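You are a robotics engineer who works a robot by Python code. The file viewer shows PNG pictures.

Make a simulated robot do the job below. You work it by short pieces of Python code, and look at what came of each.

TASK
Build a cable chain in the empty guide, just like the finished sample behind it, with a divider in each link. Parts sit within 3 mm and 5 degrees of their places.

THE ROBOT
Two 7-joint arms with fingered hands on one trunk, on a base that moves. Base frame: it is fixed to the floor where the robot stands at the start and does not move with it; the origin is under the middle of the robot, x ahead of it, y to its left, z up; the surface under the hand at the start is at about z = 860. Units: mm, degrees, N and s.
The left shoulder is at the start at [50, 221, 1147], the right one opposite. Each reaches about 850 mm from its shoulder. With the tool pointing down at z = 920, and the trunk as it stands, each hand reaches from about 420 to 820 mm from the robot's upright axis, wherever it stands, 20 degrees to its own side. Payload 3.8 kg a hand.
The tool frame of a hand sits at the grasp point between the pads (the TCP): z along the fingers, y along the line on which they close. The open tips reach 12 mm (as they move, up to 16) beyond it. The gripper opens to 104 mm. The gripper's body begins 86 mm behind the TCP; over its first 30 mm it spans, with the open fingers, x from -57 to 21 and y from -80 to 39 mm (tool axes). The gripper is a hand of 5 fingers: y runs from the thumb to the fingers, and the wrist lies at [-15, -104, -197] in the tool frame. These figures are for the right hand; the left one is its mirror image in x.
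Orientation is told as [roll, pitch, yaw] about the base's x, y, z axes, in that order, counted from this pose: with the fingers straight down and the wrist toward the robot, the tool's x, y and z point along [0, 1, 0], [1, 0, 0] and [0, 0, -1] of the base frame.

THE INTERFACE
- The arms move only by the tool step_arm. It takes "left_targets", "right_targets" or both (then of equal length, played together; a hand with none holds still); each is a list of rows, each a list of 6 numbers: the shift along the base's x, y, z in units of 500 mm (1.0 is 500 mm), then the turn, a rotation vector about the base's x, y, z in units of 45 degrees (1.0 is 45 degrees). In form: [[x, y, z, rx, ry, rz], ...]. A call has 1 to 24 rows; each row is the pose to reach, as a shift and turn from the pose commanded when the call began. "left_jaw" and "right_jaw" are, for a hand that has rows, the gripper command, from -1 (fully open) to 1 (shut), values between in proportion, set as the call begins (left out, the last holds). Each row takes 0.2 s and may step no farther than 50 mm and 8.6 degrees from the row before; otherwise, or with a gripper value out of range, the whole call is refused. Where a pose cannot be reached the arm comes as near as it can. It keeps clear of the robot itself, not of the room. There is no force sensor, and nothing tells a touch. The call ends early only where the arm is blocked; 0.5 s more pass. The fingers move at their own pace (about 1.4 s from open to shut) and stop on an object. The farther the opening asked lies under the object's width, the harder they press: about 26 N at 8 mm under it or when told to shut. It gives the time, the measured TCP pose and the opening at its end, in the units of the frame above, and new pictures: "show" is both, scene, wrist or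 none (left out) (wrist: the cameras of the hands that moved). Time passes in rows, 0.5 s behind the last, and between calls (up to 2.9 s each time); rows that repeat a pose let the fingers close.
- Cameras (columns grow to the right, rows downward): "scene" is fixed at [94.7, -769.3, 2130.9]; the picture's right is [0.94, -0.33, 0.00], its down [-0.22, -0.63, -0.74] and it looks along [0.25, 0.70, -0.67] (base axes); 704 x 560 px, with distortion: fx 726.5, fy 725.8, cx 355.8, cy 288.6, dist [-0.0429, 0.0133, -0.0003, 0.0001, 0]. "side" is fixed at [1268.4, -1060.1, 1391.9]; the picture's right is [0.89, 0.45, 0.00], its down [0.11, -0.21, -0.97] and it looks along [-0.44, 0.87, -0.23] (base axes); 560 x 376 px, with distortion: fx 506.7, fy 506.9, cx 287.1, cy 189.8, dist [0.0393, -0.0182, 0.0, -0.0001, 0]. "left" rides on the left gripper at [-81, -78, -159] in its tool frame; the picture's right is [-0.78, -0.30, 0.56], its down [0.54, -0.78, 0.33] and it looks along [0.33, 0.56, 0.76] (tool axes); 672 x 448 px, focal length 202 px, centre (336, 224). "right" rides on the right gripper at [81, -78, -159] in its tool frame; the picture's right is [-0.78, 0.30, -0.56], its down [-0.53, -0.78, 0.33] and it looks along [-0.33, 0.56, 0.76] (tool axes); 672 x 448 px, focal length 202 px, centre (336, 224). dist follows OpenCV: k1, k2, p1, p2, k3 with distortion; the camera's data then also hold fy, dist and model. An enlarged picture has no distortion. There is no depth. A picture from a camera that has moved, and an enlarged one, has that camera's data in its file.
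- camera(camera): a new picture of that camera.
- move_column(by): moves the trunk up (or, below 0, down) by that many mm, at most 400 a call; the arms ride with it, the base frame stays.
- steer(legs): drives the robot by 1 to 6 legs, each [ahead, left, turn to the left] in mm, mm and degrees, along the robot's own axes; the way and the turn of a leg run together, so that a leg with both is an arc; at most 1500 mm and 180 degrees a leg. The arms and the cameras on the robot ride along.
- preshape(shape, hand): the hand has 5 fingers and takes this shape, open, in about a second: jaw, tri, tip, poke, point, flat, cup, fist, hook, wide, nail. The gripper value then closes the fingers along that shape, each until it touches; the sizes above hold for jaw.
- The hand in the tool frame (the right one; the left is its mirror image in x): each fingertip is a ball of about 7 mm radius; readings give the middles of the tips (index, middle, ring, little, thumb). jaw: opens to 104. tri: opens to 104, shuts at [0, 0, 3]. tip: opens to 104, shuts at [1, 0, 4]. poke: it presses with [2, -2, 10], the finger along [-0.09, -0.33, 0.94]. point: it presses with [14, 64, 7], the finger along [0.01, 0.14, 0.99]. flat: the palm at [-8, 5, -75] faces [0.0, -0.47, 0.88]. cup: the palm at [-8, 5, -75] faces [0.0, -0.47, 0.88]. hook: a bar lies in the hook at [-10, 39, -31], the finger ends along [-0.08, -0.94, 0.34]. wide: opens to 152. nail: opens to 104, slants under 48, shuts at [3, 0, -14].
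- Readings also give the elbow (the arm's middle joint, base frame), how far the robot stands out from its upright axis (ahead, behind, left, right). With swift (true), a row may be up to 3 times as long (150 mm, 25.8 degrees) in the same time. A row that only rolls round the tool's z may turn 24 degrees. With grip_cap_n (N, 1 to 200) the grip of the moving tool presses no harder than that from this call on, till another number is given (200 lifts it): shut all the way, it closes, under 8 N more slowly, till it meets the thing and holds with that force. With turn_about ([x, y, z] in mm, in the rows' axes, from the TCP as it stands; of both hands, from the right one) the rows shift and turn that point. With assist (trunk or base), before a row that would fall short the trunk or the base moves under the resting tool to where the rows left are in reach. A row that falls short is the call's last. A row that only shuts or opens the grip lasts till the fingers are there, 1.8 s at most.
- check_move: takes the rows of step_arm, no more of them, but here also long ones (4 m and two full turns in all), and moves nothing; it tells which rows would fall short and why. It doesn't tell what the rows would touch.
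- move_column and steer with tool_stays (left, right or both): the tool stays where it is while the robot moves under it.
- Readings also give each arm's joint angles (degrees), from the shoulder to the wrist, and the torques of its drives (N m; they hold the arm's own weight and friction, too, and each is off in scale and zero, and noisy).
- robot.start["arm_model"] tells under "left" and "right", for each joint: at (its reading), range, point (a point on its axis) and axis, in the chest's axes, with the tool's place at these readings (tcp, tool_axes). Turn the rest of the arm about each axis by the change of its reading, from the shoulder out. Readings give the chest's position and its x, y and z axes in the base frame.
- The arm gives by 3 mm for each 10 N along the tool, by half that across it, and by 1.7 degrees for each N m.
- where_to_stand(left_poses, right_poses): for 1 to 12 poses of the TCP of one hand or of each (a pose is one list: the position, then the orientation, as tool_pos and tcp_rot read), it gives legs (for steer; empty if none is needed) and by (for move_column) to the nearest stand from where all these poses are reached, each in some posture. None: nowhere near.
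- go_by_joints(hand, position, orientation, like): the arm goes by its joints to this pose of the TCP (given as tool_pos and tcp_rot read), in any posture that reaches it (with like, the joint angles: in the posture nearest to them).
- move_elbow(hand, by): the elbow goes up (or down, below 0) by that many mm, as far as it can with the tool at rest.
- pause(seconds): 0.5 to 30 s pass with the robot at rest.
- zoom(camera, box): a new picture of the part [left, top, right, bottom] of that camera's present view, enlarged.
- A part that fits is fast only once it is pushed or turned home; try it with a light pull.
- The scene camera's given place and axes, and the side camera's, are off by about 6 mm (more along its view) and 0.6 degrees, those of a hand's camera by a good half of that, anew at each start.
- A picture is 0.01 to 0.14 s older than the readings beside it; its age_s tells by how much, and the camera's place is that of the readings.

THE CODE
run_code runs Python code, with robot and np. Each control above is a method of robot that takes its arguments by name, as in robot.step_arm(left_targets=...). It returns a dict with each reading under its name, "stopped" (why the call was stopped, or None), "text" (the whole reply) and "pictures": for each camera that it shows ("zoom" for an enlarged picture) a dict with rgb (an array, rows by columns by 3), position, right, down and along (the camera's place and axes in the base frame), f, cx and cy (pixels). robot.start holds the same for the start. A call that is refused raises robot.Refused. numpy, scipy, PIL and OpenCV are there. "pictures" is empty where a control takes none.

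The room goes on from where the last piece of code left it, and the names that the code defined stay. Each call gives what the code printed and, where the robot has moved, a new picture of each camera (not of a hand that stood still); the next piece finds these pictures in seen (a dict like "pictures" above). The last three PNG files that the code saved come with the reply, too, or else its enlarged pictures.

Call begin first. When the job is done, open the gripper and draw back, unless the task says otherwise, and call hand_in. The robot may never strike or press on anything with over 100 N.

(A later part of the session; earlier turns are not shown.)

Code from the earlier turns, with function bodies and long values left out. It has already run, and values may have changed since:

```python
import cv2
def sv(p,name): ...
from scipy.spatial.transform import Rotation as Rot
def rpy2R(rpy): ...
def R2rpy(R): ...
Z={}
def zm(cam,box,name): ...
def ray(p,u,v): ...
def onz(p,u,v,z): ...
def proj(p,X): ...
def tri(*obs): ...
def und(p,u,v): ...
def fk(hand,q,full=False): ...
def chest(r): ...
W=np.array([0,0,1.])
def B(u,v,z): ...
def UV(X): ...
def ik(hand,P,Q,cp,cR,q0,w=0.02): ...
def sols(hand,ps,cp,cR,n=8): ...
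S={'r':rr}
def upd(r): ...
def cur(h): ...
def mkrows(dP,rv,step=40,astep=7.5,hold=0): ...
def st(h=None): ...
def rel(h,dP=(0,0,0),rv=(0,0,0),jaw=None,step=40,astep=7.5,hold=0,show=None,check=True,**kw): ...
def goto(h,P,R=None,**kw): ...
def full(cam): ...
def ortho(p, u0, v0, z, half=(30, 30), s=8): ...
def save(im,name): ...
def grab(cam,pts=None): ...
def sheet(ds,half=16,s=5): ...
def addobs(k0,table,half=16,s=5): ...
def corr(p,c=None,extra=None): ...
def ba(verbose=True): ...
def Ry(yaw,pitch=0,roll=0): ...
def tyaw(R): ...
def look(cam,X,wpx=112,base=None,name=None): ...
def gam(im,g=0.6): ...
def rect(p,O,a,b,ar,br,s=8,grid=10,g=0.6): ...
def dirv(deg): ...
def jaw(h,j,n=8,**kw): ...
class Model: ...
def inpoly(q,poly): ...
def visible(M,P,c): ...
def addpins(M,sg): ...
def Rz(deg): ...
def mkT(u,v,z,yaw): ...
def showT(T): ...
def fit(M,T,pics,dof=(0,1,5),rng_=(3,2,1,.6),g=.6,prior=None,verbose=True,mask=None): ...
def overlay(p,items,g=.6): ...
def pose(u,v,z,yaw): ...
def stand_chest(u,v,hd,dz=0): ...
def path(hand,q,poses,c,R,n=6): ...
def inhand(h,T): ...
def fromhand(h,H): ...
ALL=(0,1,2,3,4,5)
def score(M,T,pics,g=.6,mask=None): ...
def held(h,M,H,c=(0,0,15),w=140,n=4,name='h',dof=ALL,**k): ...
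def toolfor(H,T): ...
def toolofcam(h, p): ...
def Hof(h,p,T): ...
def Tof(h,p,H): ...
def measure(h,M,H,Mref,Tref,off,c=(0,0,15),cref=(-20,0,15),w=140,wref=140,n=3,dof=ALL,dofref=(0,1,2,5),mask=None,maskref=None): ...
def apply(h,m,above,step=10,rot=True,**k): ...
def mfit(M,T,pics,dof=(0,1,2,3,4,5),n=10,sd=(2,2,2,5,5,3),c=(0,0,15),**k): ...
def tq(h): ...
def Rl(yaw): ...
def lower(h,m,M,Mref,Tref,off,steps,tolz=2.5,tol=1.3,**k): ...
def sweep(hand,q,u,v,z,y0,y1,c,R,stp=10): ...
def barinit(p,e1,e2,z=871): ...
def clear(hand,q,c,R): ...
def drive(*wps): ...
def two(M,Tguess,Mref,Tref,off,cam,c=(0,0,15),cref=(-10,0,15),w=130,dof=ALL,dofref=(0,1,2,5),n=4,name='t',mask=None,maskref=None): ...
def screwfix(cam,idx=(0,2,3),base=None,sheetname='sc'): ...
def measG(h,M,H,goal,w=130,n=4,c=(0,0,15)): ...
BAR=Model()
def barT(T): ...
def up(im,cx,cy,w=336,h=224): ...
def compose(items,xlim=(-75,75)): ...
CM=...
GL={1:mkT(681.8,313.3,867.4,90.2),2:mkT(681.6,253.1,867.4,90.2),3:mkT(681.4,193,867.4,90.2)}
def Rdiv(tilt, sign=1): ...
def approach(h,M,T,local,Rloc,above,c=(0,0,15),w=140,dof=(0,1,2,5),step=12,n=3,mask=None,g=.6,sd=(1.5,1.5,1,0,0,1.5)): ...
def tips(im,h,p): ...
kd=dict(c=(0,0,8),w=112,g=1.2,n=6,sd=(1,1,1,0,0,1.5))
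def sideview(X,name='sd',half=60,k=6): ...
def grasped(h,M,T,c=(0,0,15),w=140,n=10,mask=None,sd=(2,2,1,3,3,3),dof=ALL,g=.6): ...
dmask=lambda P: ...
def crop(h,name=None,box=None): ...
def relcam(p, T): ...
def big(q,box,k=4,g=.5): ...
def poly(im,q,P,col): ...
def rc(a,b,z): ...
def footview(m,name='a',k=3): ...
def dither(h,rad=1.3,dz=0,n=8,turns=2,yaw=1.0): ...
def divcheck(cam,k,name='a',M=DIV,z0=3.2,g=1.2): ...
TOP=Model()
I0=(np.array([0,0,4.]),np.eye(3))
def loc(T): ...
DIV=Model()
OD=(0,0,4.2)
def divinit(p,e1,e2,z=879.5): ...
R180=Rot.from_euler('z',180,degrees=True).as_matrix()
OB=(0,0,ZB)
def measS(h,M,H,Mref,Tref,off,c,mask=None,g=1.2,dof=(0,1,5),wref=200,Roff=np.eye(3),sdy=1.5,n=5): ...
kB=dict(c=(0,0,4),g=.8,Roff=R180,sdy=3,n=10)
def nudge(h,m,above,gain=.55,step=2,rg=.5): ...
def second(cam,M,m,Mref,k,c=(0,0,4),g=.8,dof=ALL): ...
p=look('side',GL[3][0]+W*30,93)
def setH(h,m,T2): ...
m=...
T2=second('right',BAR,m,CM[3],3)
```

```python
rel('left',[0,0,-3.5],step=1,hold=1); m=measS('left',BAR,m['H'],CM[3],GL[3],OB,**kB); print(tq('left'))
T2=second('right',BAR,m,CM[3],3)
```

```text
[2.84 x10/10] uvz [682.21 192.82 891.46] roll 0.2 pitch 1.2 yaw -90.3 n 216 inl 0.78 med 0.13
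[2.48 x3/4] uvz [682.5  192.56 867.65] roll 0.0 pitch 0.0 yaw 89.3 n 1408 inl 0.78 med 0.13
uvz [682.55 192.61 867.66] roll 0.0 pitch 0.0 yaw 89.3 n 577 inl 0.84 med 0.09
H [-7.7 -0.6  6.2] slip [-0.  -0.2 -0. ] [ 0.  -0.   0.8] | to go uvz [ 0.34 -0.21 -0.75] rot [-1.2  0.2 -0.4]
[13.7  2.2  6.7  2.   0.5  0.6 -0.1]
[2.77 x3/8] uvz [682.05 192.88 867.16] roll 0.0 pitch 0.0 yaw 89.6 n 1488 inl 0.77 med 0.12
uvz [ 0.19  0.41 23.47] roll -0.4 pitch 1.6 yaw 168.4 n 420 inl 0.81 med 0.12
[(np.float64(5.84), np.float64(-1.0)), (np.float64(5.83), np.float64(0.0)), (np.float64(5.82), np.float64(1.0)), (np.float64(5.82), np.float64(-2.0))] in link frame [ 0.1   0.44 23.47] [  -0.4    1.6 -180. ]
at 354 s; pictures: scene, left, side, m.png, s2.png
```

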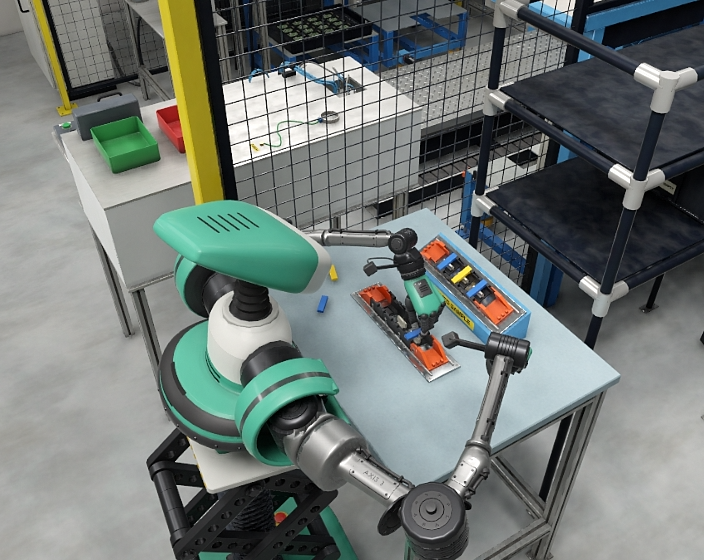

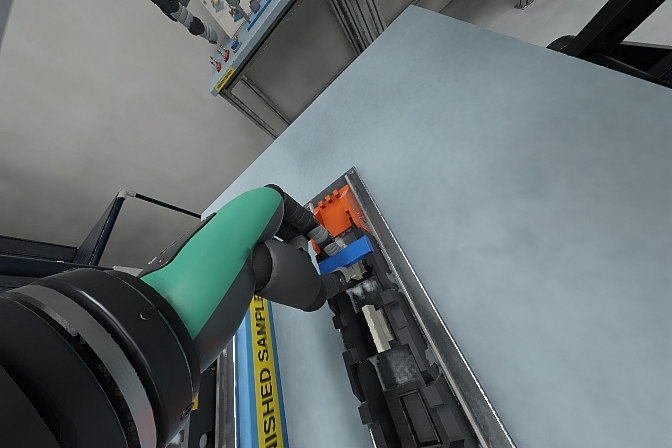

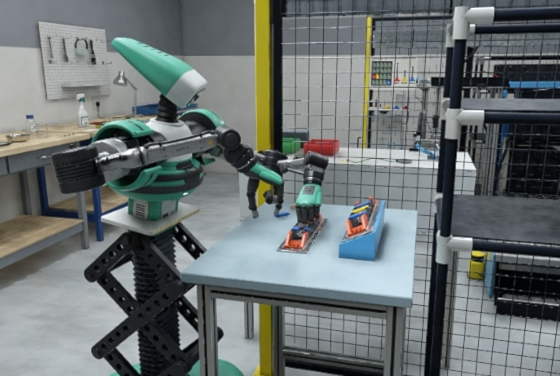

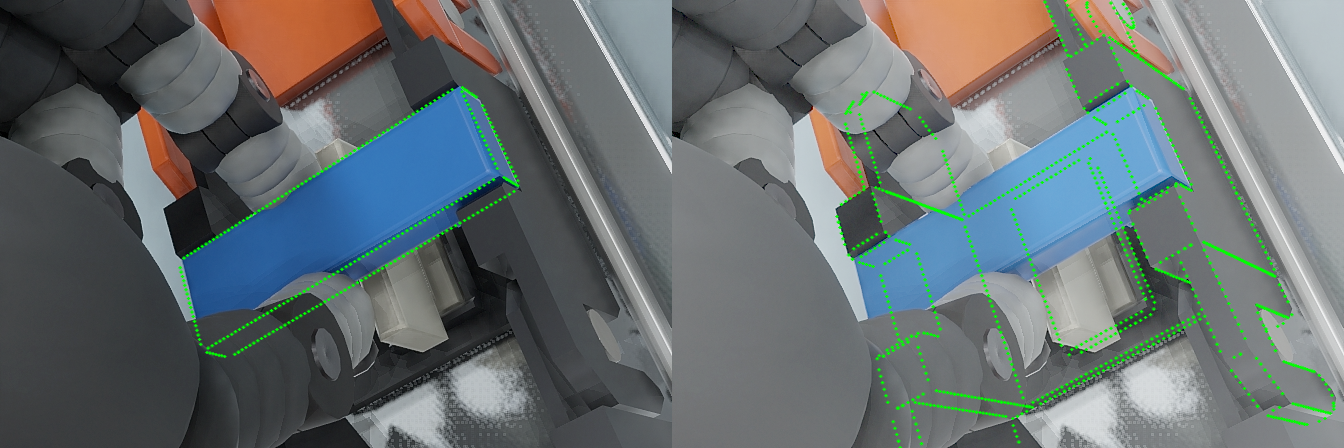

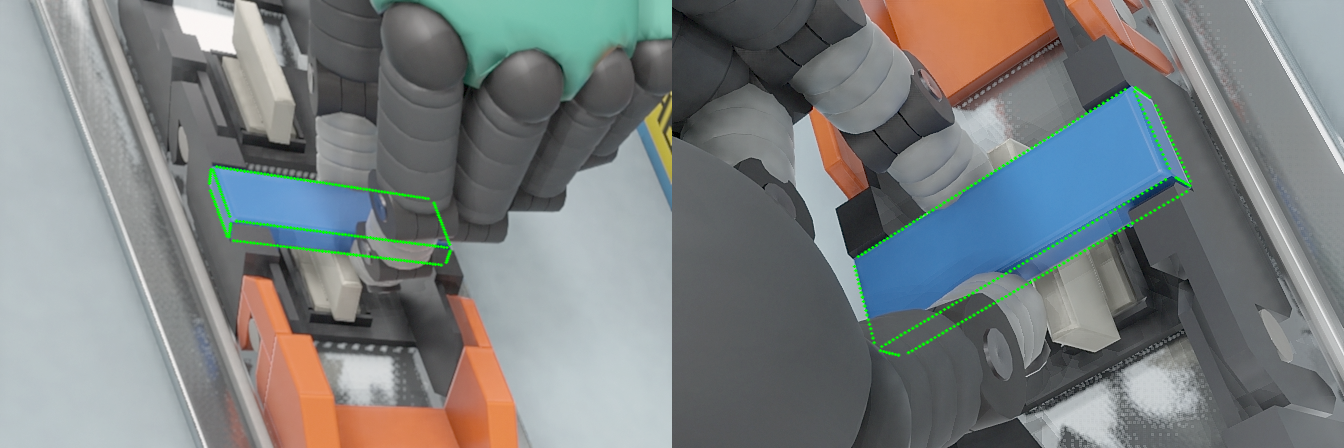

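```python
jaw('left',0.48,4); print(S['r']['left_gripper_width'])
rel('left',[0,0,35],step=8)
def camlink(cam,k):
    b=full(cam); p2=look(cam,GL[k][0]+W*15,190,base=b); F=mfit(CM[k],GL[k],[p2],dof=(0,1,2,5),n=6,sd=(1.2,1.2,1.2,1,1,.5))
    p=look(cam,GL[k][0]+W*20,112,base=b); F=Tof(cam,p,Hof(cam,p2,F)); F=fit(CM[k],F,[p],dof=(0,1,2,5),rng_=(1,.7,.5),g=.45)
    return relcam(p,F)
def barcheck(qq,name='a'):
    T=mfit(BAR,(np.array([0,0,23.]),np.eye(3)),qq,n=5,sd=(.5,.5,1,1,1,1),c=(0,0,4),g=.8,mask=lambda P:P[:,2]>6.5); print('bar',loc(T))
    D=mfit(TOP,I0,qq,n=5,dof=(0,1,2),sd=(.5,.5,.5,0,0,0),g=1,mask=lambda P:np.abs(P[:,0])>10); print('div',loc(D))
    save(np.hstack([overlay(q,[(BAR,T),(TOP,D)],.6) for q in qq]),name)
barcheck([camlink('left',3),camlink('right',3)])
```

```text
25.3
[2.76 x1/6] uvz [682.4  191.81 868.7 ] roll 0.0 pitch 0.0 yaw 89.4 n 1553 inl 0.79 med 0.13
uvz [682.47 191.76 868.52] roll -0.0 pitch 0.0 yaw 89.4 n 1016 inl 0.91 med 0.06
[3.25 x4/6] uvz [682.15 193.22 866.82] roll 0.0 pitch 0.0 yaw 89.6 n 1595 inl 0.62 med 0.15
uvz [682.02 192.91 867.08] roll 0.0 pitch 0.0 yaw 89.6 n 1566 inl 0.81 med 0.09
[3.49 x4/5] uvz [ 0.1   0.29 23.53] roll -0.6 pitch 0.6 yaw -11.4 n 313 inl 0.82 med 0.08
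bar [ 0.03  0.31 23.53] [-0.6  0.6  0.3]
[2.93 x5/5] uvz [0.51 0.27 4.51] roll 0.0 pitch 0.0 yaw -11.7 n 266 inl 0.69 med 0.13
div [0.45 0.37 4.51] [0. 0. 0.]
at 357 s; pictures: scene, left, side, a.png
```

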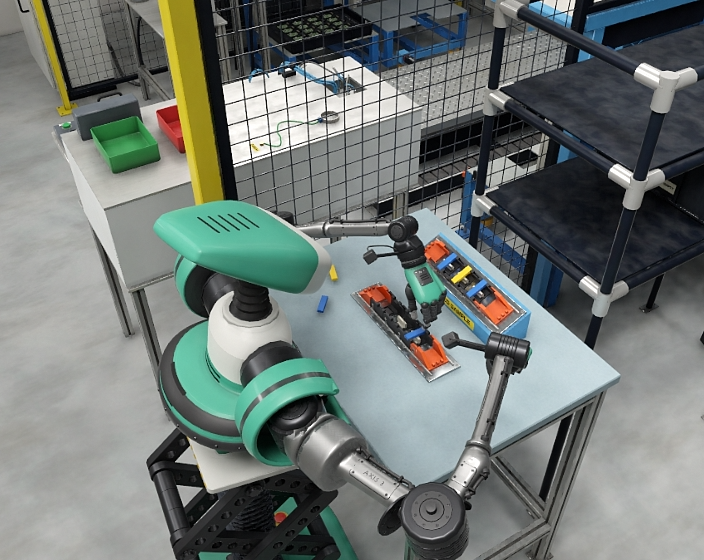

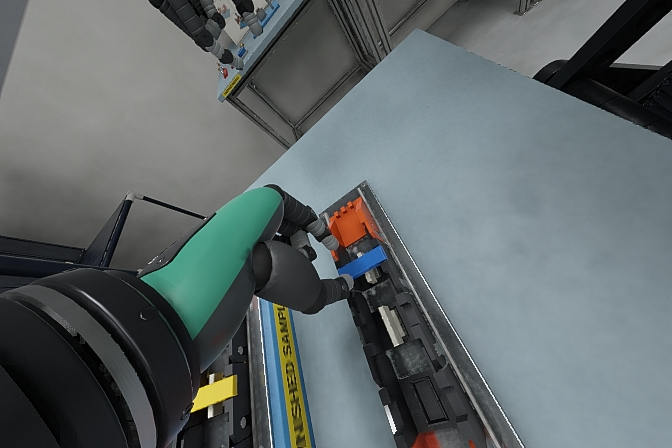

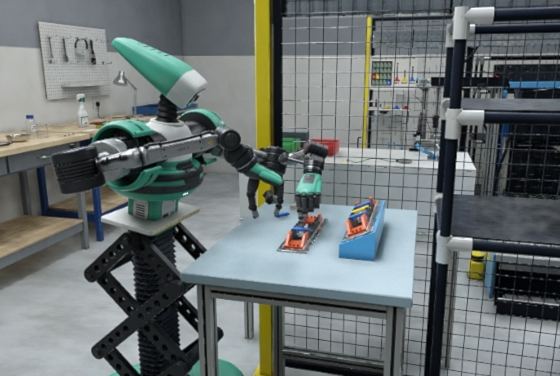

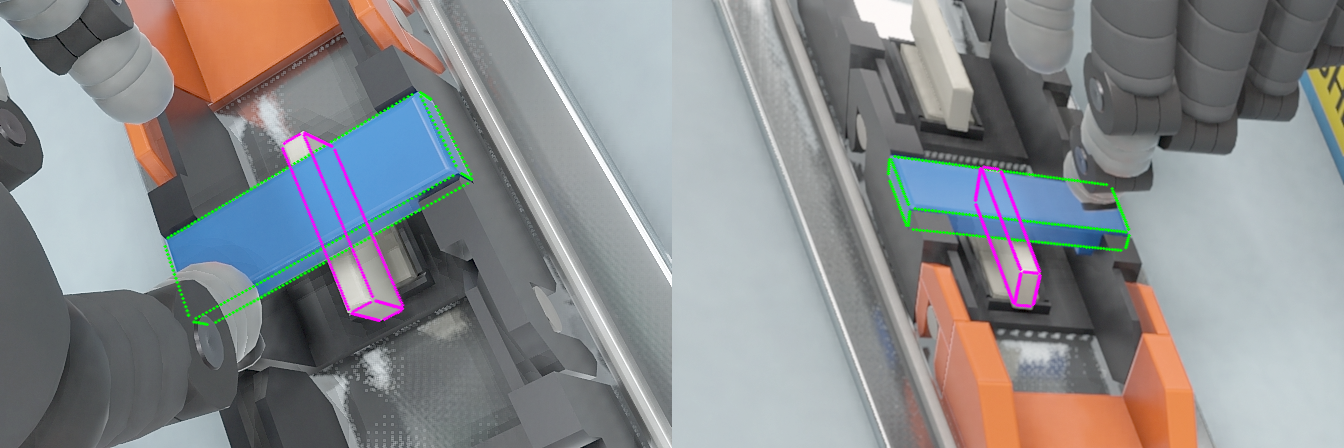

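```python
goto('left',B(700,220,1010),Ry(-80))
drive((170,100,-6),(170,100,0))
c,R=chest(S['r']); q=np.array(S['r']['left_joint angles'])
P0=UV(cur('left')[0])
for nm,pp in dict(A=[(*P0,-74),(640,420,980,-100),(575,520,960,-130),(575,520,877,-130)],L1=[(*P0,-74),(682,313,960,-90),(682,313,886,-90)],Y=[(*P0,-74),(680,420,980,-40),(638,515,872,-20)],B1=[(*P0,-74),(640,380,980,-50),(556,424,872,-42)]).items():
    e,mm,q2=path('left',q,pp,c,R); print(nm,round(e,1),round(mm),q2.round(),round(clear('left',q2,c,R)),UV(R@fk('left',q2,True)[2][3]+c).round())
```

```text
robot [172.  101.9] -0.1
left uvz [ 649.3  219.8 1011. ] rpy [ -0.1  -0.2 -73.5] w 25.3 q [ 70.  49. -46. 107.  93. -81. -23.] elb [ 413.  529. 1078.]
right uvz [ 642.6 -103.7 1029.8] rpy [-0.4  0.2 46.3] w 39.5 q [108.  74. -88. 118. 100. -62.  -3.] elb [ 330. -392. 1171.]
A 0.2 3 [  82.   74.  -83.   80.  118. -102. -123.] 89 [ 328.  594. 1124.]
L1 0.0 26 [ 60.  51. -47.  88.  99. -83. -64.] 148 [ 392.  535. 1042.]
Y 0.0 33 [ 40.  96. -49. 108.  95. -36.  -9.] 90 [ 235.  615. 1167.]
B1 0.0 17 [ 39. 105. -53. 127. 107. -31. -29.] 128 [ 208.  610. 1207.]
at 360 s; pictures: scene, right, left, side
```

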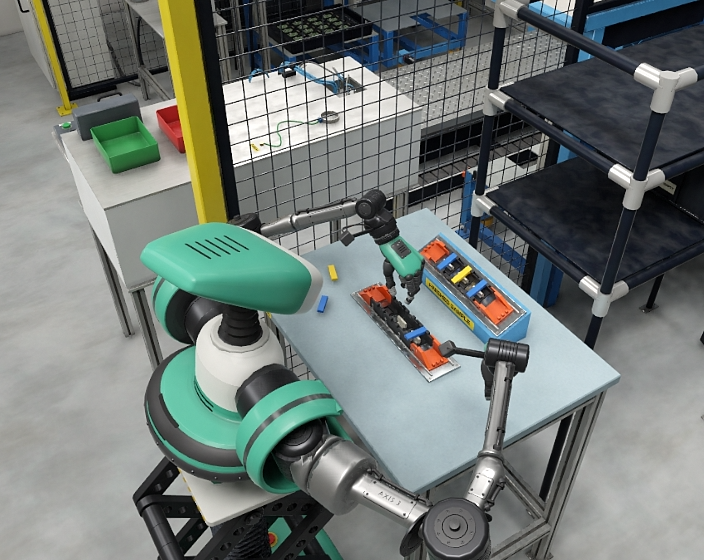

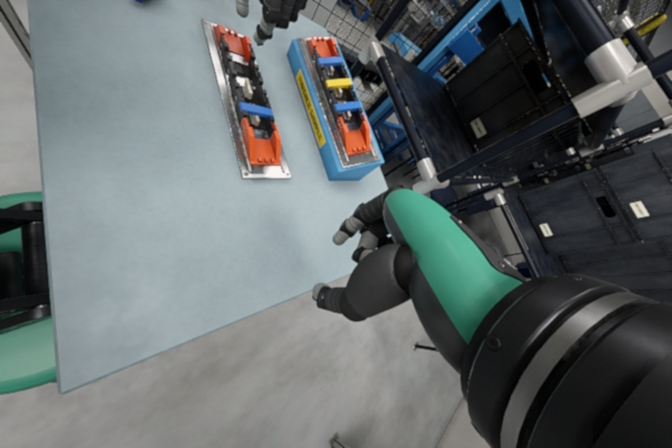

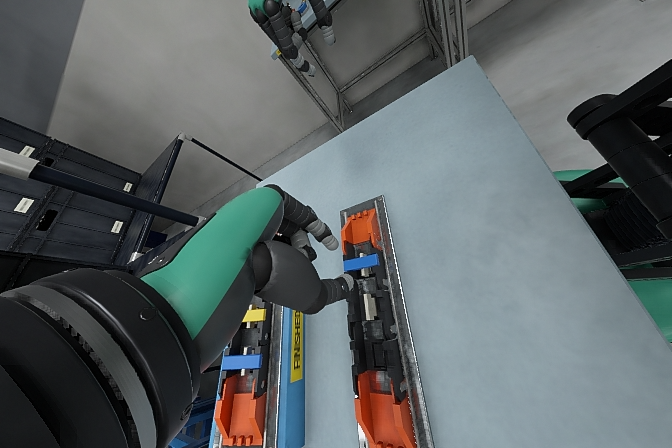

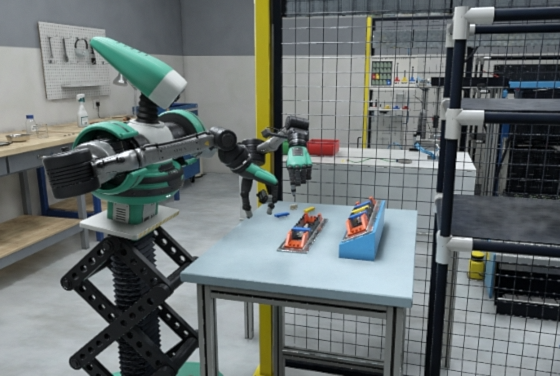

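```python
goto('left',B(660,400,980),Ry(-90),jaw=0.05,step=30); st('left')
goto('left',B(630,490,950),Ry(-105),step=25); st('left')
look('left',B(572,525,870),112,name='dA')
```

```text
left uvz [660.7 398.2 979.6] rpy [  0.1  -0.3 -89.6] w 47.2 q [ 63.  60. -38.  88. 107. -95. -65.] elb [ 365.  565. 1078.]
left uvz [629.  491.5 950.8] rpy [   0.     0.3 -104.9] w 47.5 q [  61.   65.  -39.   77.  110. -107.  -92.] elb [ 347.  579. 1088.]
at 363 s; pictures: scene, left, side, dA.png
```

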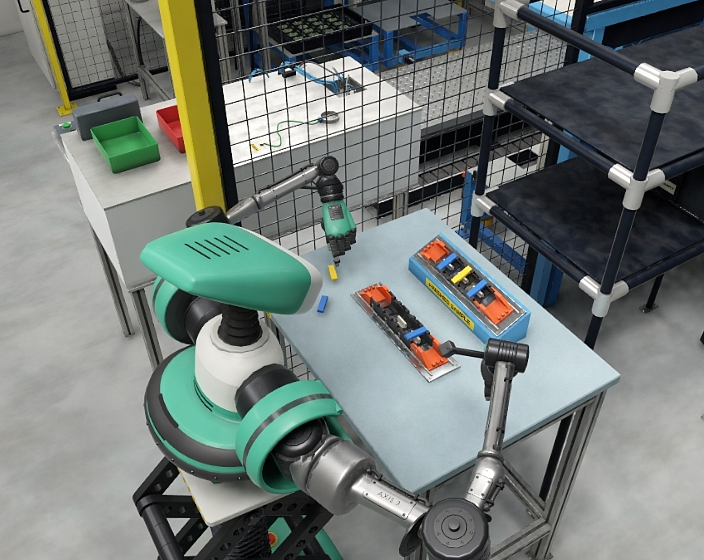

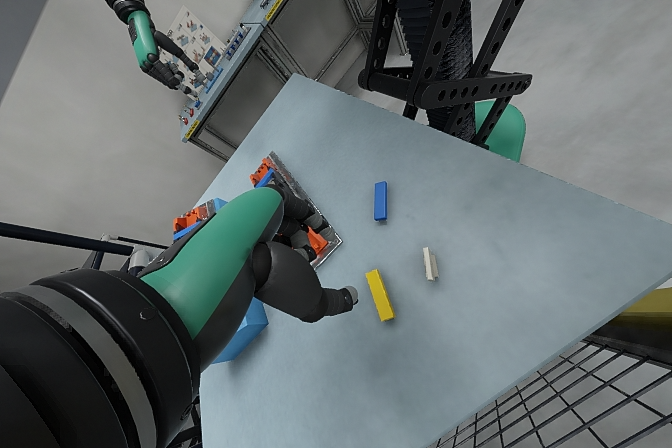

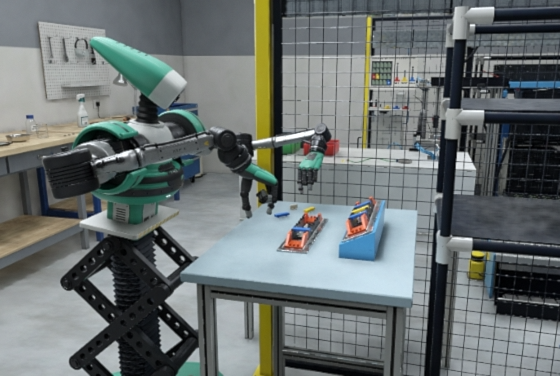

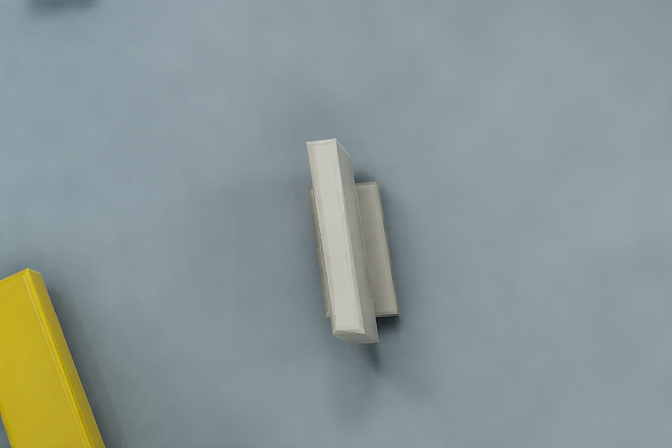

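```python
p=Z['dA']; DA=mfit(DIV,divinit(p,(321,141),(348,333)),[p],dof=(0,1,5),n=5,sd=(.5,.5,0,0,0,1),c=(0,0,8),g=1.2)
RL=Rdiv(0); LOC=np.array([0,0,11.5])-3.5*RL[:,2]
tg=DA[0]+DA[1]@LOC
goto('left',tg+W*42,DA[1]@RL,step=15,astep=5); st('left')
T=approach('left',DIV,DA,LOC,RL,20,step=8,**kd); st('left')
T=approach('left',DIV,T,LOC,RL,None,**kd)
Tj=mfit(DIV,T,[Z['ap'],Z['dA']],dof=(0,1,2,5),n=5,sd=(.5,.5,.5,0,0,1),c=(0,0,8),g=1.2)
```

```text
[573.7 528.1 879.5] 33.591146680262675
[3.47 x5/5] uvz [573.75 528.2  862.4 ] roll 0.0 pitch 0.0 yaw -128.3 n 330 inl 0.77 med 0.15
left uvz [573.3 528.2 920.1] rpy [   0.1   -0.2 -128.7] w 47.5 q [  55.   70.  -40.   80.  108. -116. -116.] elb [ 321.  589. 1090.]
[3.78 x5/6] uvz [574.15 527.5  864.05] roll 0.0 pitch 0.0 yaw -128.1 n 343 inl 0.92 med 0.05
   tool off (part frame) [ 0.7  0.9 41.7] [ 0.1 -0.3 -0.7]
left uvz [574.1 529.6 897.6] rpy [  -0.1   -0.1 -128.2] w 47.5 q [  53.   70.  -41.   79.  107. -113. -118.] elb [ 320.  590. 1086.]
[3.64 x5/6] uvz [572.89 528.78 863.77] roll 0.0 pitch 0.0 yaw -128.1 n 346 inl 0.87 med 0.09
   tool off (part frame) [-0.9  0.6 20.5] [-0.1  0.  -0.2]
[3.29 x5/5] uvz [573.28 527.35 860.97] roll 0.0 pitch 0.0 yaw -127.9 n 666 inl 0.75 med 0.12
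at 365 s; pictures: scene, left, side, ap.png
```

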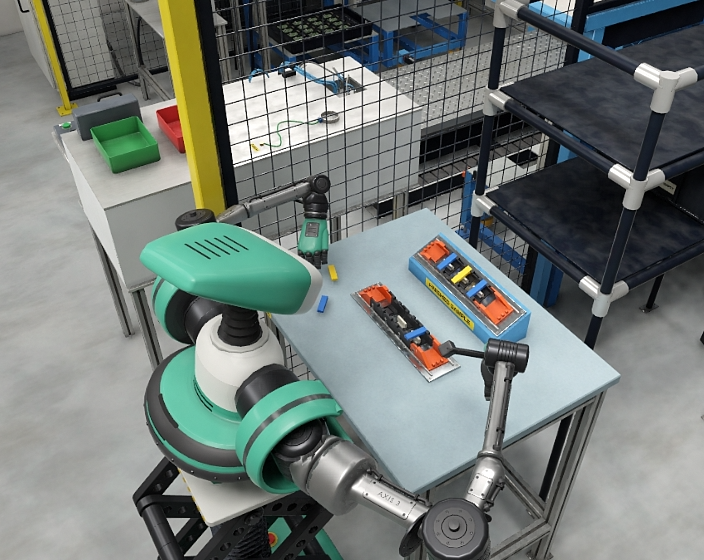

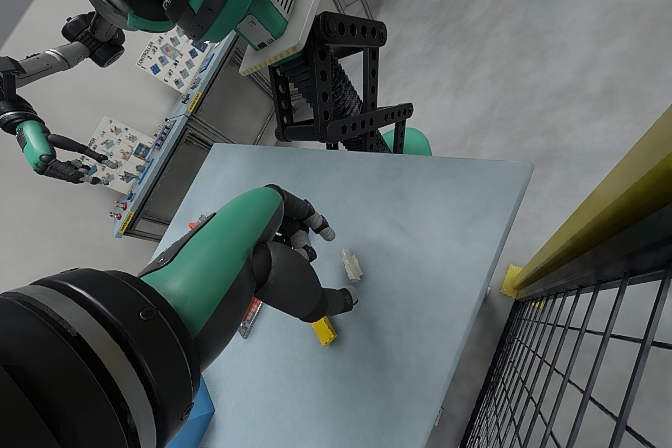

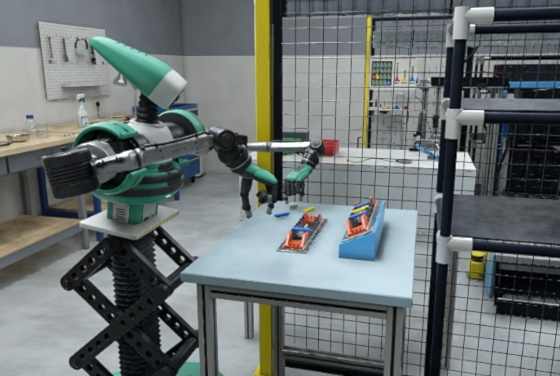

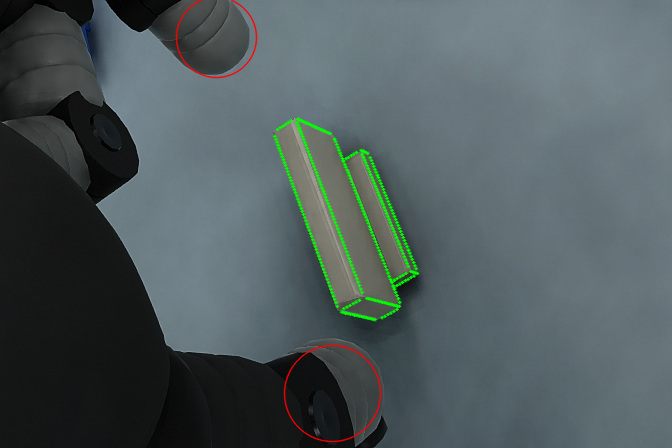

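```python
kd3=dict(kd); kd3['dof']=(0,1,5); kd3['sd']=(1,1,0,0,0,1.5)
T=(B(*UV(T[0])[:2],862.6),T[1])
T=approach('left',DIV,T,LOC,RL,7,step=5,**kd3)
T=approach('left',DIV,T,LOC,RL,0,step=3,**kd3)
T=approach('left',DIV,T,LOC,RL,None,**kd3); st('left')
T4=mfit(DIV,T,[Z['ap']],dof=(0,1,2,5),n=5,sd=(.5,.5,1,0,0,1),c=(0,0,8),g=1.2)
p=look('side',T[0]+W*10,93); save(cv2.resize(p['rgb'][100:280,180:400],None,fx=4,fy=4,interpolation=cv2.INTER_CUBIC),'sd')
```

```text
[3.58 x6/6] uvz [573.   528.14 862.6 ] roll 0.0 pitch 0.0 yaw -128.3 n 348 inl 0.86 med 0.08
   tool off (part frame) [-1.3  0.1 21.6] [-0.1  0.  -0. ]
[3.55 x6/6] uvz [572.72 527.92 862.6 ] roll 0.0 pitch 0.0 yaw -127.9 n 347 inl 0.82 med 0.04
   tool off (part frame) [0.9 0.5 5.1] [-0.   0.  -0.3]
[3.49 x6/6] uvz [572.36 527.75 862.6 ] roll 0.0 pitch 0.0 yaw -128.0 n 349 inl 0.80 med 0.05
   tool off (part frame) [-0.2 -0.6  1.4] [-0.  -0.1  0.3]
left uvz [572.6 529.6 878.7] rpy [  -0.1    0.  -127.8] w 47.5 q [  52.   70.  -44.   79.  108. -110. -119.] elb [ 321.  588. 1084.]
[3.49 x5/5] uvz [572.35 527.81 862.71] roll 0.0 pitch 0.0 yaw -128.0 n 349 inl 0.79 med 0.04
at 368 s; pictures: scene, left, side, ap.png, sd.png
```

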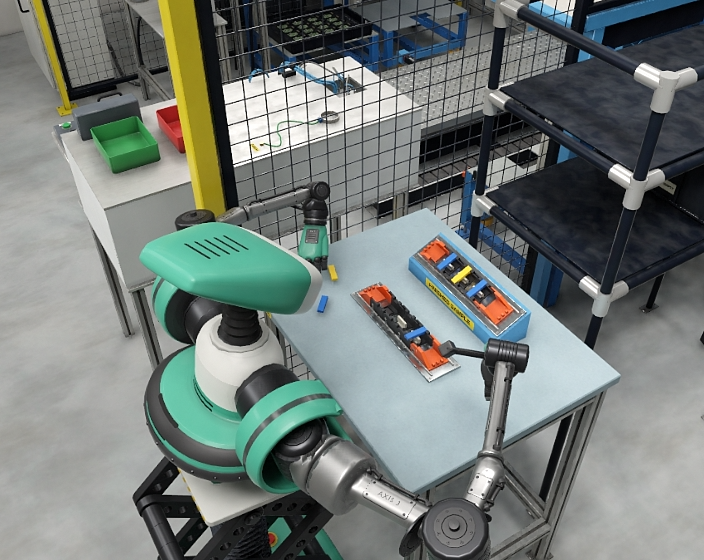

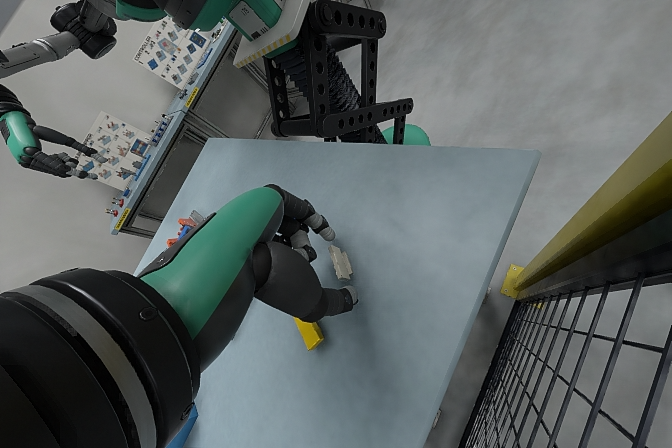

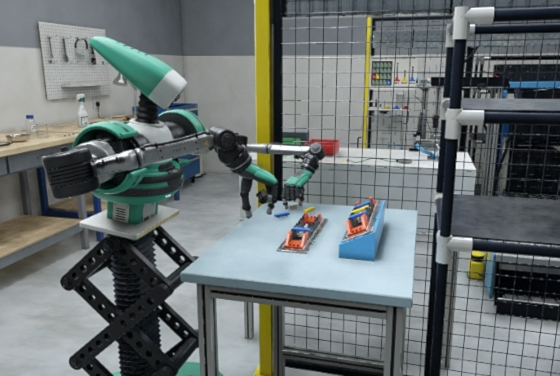

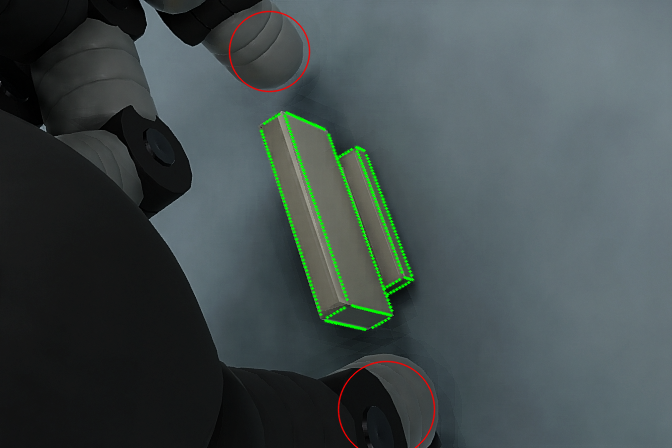

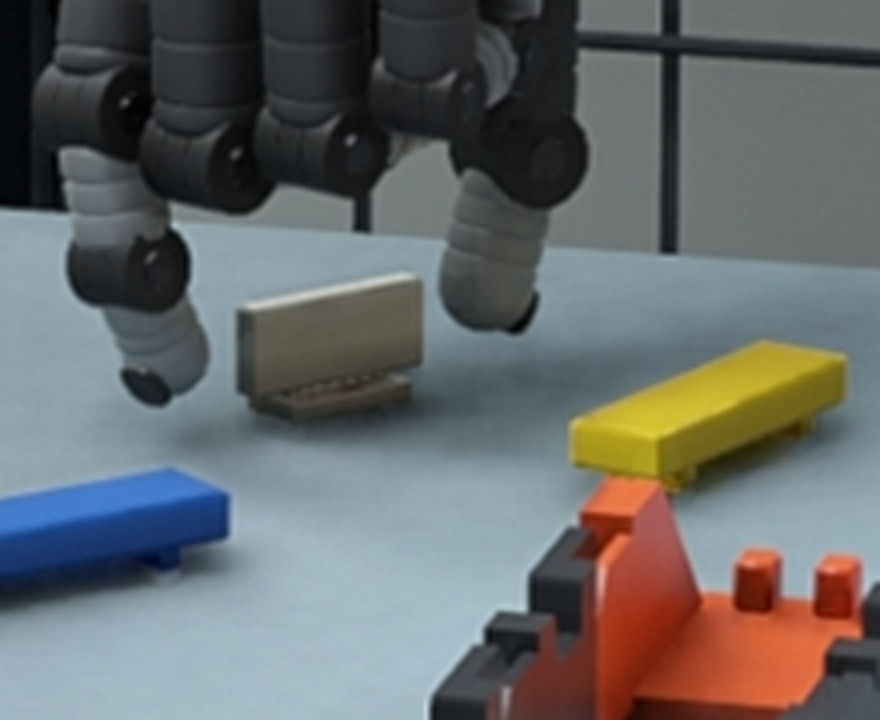

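```python
r=jaw('left',0.6,8,grip_cap_n=6); print(r['left_gripper_width'],r['left_fingertips'])
Hd=grasped('left',DIV,T,c=(0,0,8),w=112,g=1.0,sd=(1,1,0,0,0,2),dof=(0,1,5),mask=dmask,n=6)
rel('left',[0,0,10],step=5); rel('left',W*25,step=12)
c1=crop('left'); print(S['r']['left_gripper_width'])
save(overlay(c1,[(DIV,Tof('left',c1,Hd))],1),'a')
goto('left',B(610,470,950),Ry(-105),step=20,astep=5); st('left')
P,R=toolfor(Hd,(GL[1][0]+W*4.2,GL[1][1]@R180))
goto('left',P+W*65,R,step=25); goto('left',P+W*36,R,step=10); st('left')
kD=dict(c=(0,0,8),mask=dmask,Roff=R180,g=1.1,n=6)
m=measS('left',DIV,Hd,CM[1],GL[1],OD,**kD)
```

```text
30.6 [[0.2, 21.9, 4.7], [9.2, -2.3, -59.1], [24.4, -4.8, -65.3], [36.5, -5.9, -70.4], [0.1, -22.1, 2.2]]
[3.02 x6/6] uvz [572.17 526.77 862.6 ] roll 0.0 pitch 0.0 yaw -128.6 n 253 inl 0.78 med 0.05
H [ 1.1  1.1 16.6]
30.6
left uvz [610.1 472.4 948.9] rpy [  -0.3    0.1 -104.9] w 30.6 q [  57.   69.  -38.   86.  113. -103.  -88.] elb [ 330.  587. 1092.]
left uvz [679.7 317.2 924.4] rpy [ -0.1   0.2 -88.8] w 30.6 q [ 63.  52. -46.  89. 101. -85. -60.] elb [ 397.  541. 1056.]
[3.86 x6/6] uvz [682.21 316.21 907.11] roll -0.2 pitch 0.1 yaw -89.5 n 253 inl 0.77 med 0.05
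[2.61 x4/4] uvz [681.86 312.87 866.71] roll 0.0 pitch 0.0 yaw 90.3 n 1588 inl 0.73 med 0.11
uvz [681.83 312.8  866.71] roll 0.0 pitch 0.0 yaw 90.3 n 677 inl 0.86 med 0.12
H [ 1.1  1.1 16.6] slip [ 0.  -0.1  0. ] [0.  0.  0.1] | to go uvz [ -0.38  -3.41 -36.2 ] rot [-0.1 -0.2 -0.2]
at 376 s; pictures: scene, left, side, ap.png, a.png, m.png
```

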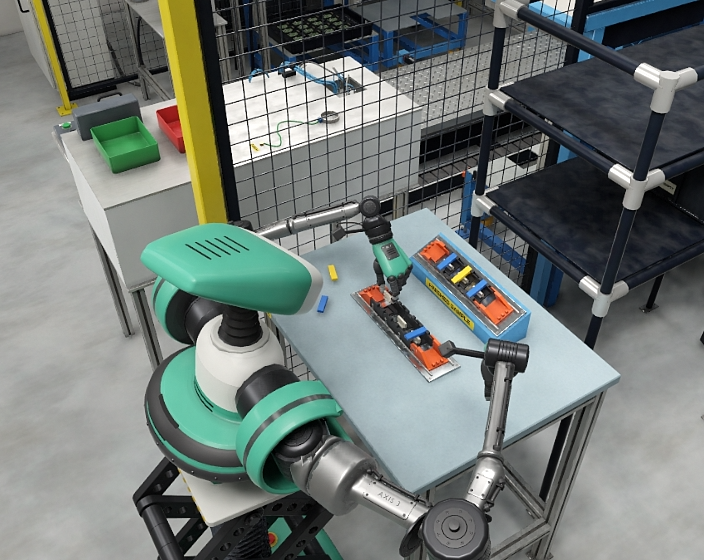

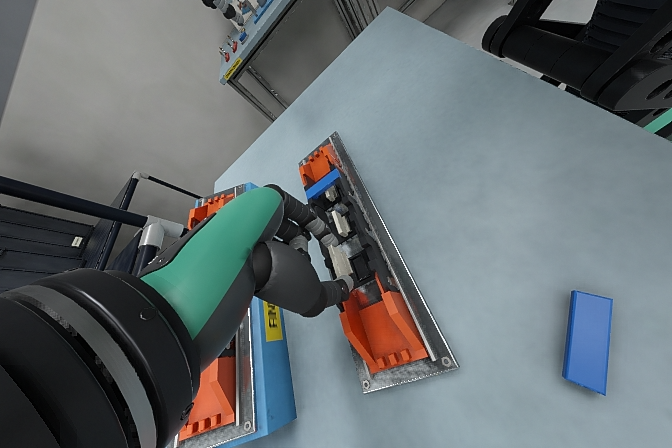

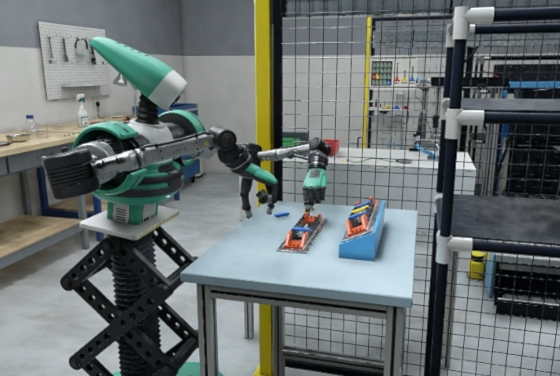

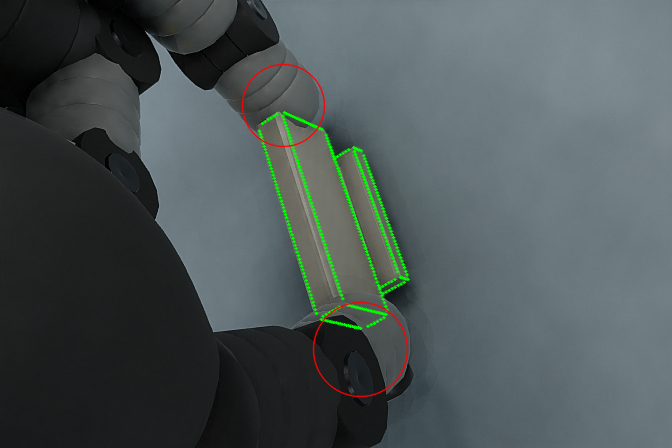

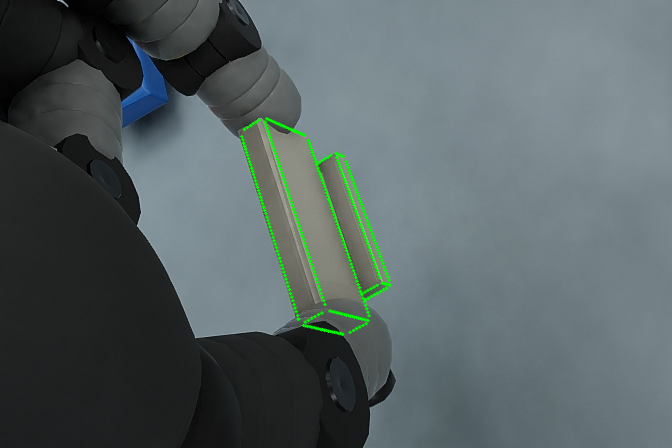

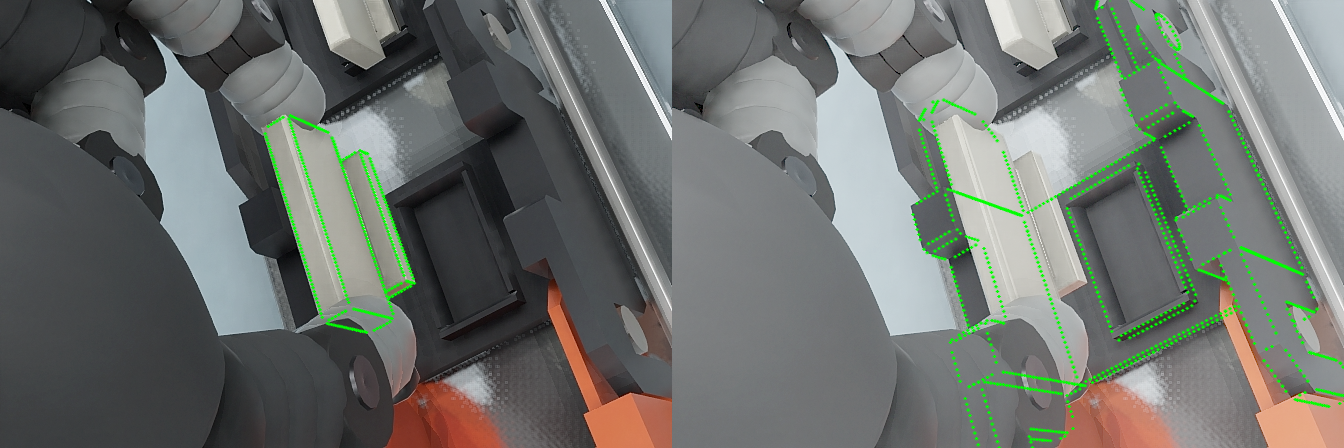

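```python
Hd=m['H']
nudge('left',m,24,gain=.8,step=5)
goto('right',B(600,100,950),Ry(45)); st('right')
m=measS('left',DIV,Hd,CM[1],GL[1],OD,**kD)
T2=second('right',DIV,m,CM[1],1,c=(0,0,8),g=1.1)
```

```text
right uvz [599.   99.4 950.5] rpy [-0.2 -0.2 45.2] w 39.5 q [103.  44. -96. 125.  68. -57.  43.] elb [ 449. -305. 1168.]
[3.84 x6/6] uvz [682.01 313.43 894.4 ] roll -0.1 pitch 0.1 yaw -88.1 n 253 inl 0.79 med 0.05
[2.54 x3/4] uvz [682.44 311.86 867.18] roll 0.0 pitch 0.0 yaw 90.2 n 1511 inl 0.77 med 0.14
uvz [682.4  311.86 867.18] roll 0.0 pitch 0.0 yaw 90.2 n 714 inl 0.88 med 0.08
H [ 0.7  0.8 16.6] slip [-0.4 -0.2 -0. ] [-0.  -0.  -1.6] | to go uvz [  0.38  -1.57 -23.01] rot [-0.1 -0.1 -1.7]
[2.78 x8/8] uvz [682.79 314.8  867.1 ] roll 0.0 pitch 0.0 yaw 90.1 n 1378 inl 0.74 med 0.16
uvz [ 1.27  0.02 26.77] roll -0.7 pitch -0.1 yaw 170.2 n 642 inl 0.77 med 0.09
[(np.float64(6.65), np.float64(-1.0)), (np.float64(6.63), np.float64(0.0)), (np.float64(6.63), np.float64(-2.0)), (np.float64(6.63), np.float64(1.0))] in link frame [ 1.24  0.27 26.77] [  -0.7   -0.1 -178.1]
at 379 s; pictures: scene, right, left, side, m.png, s2.png
```

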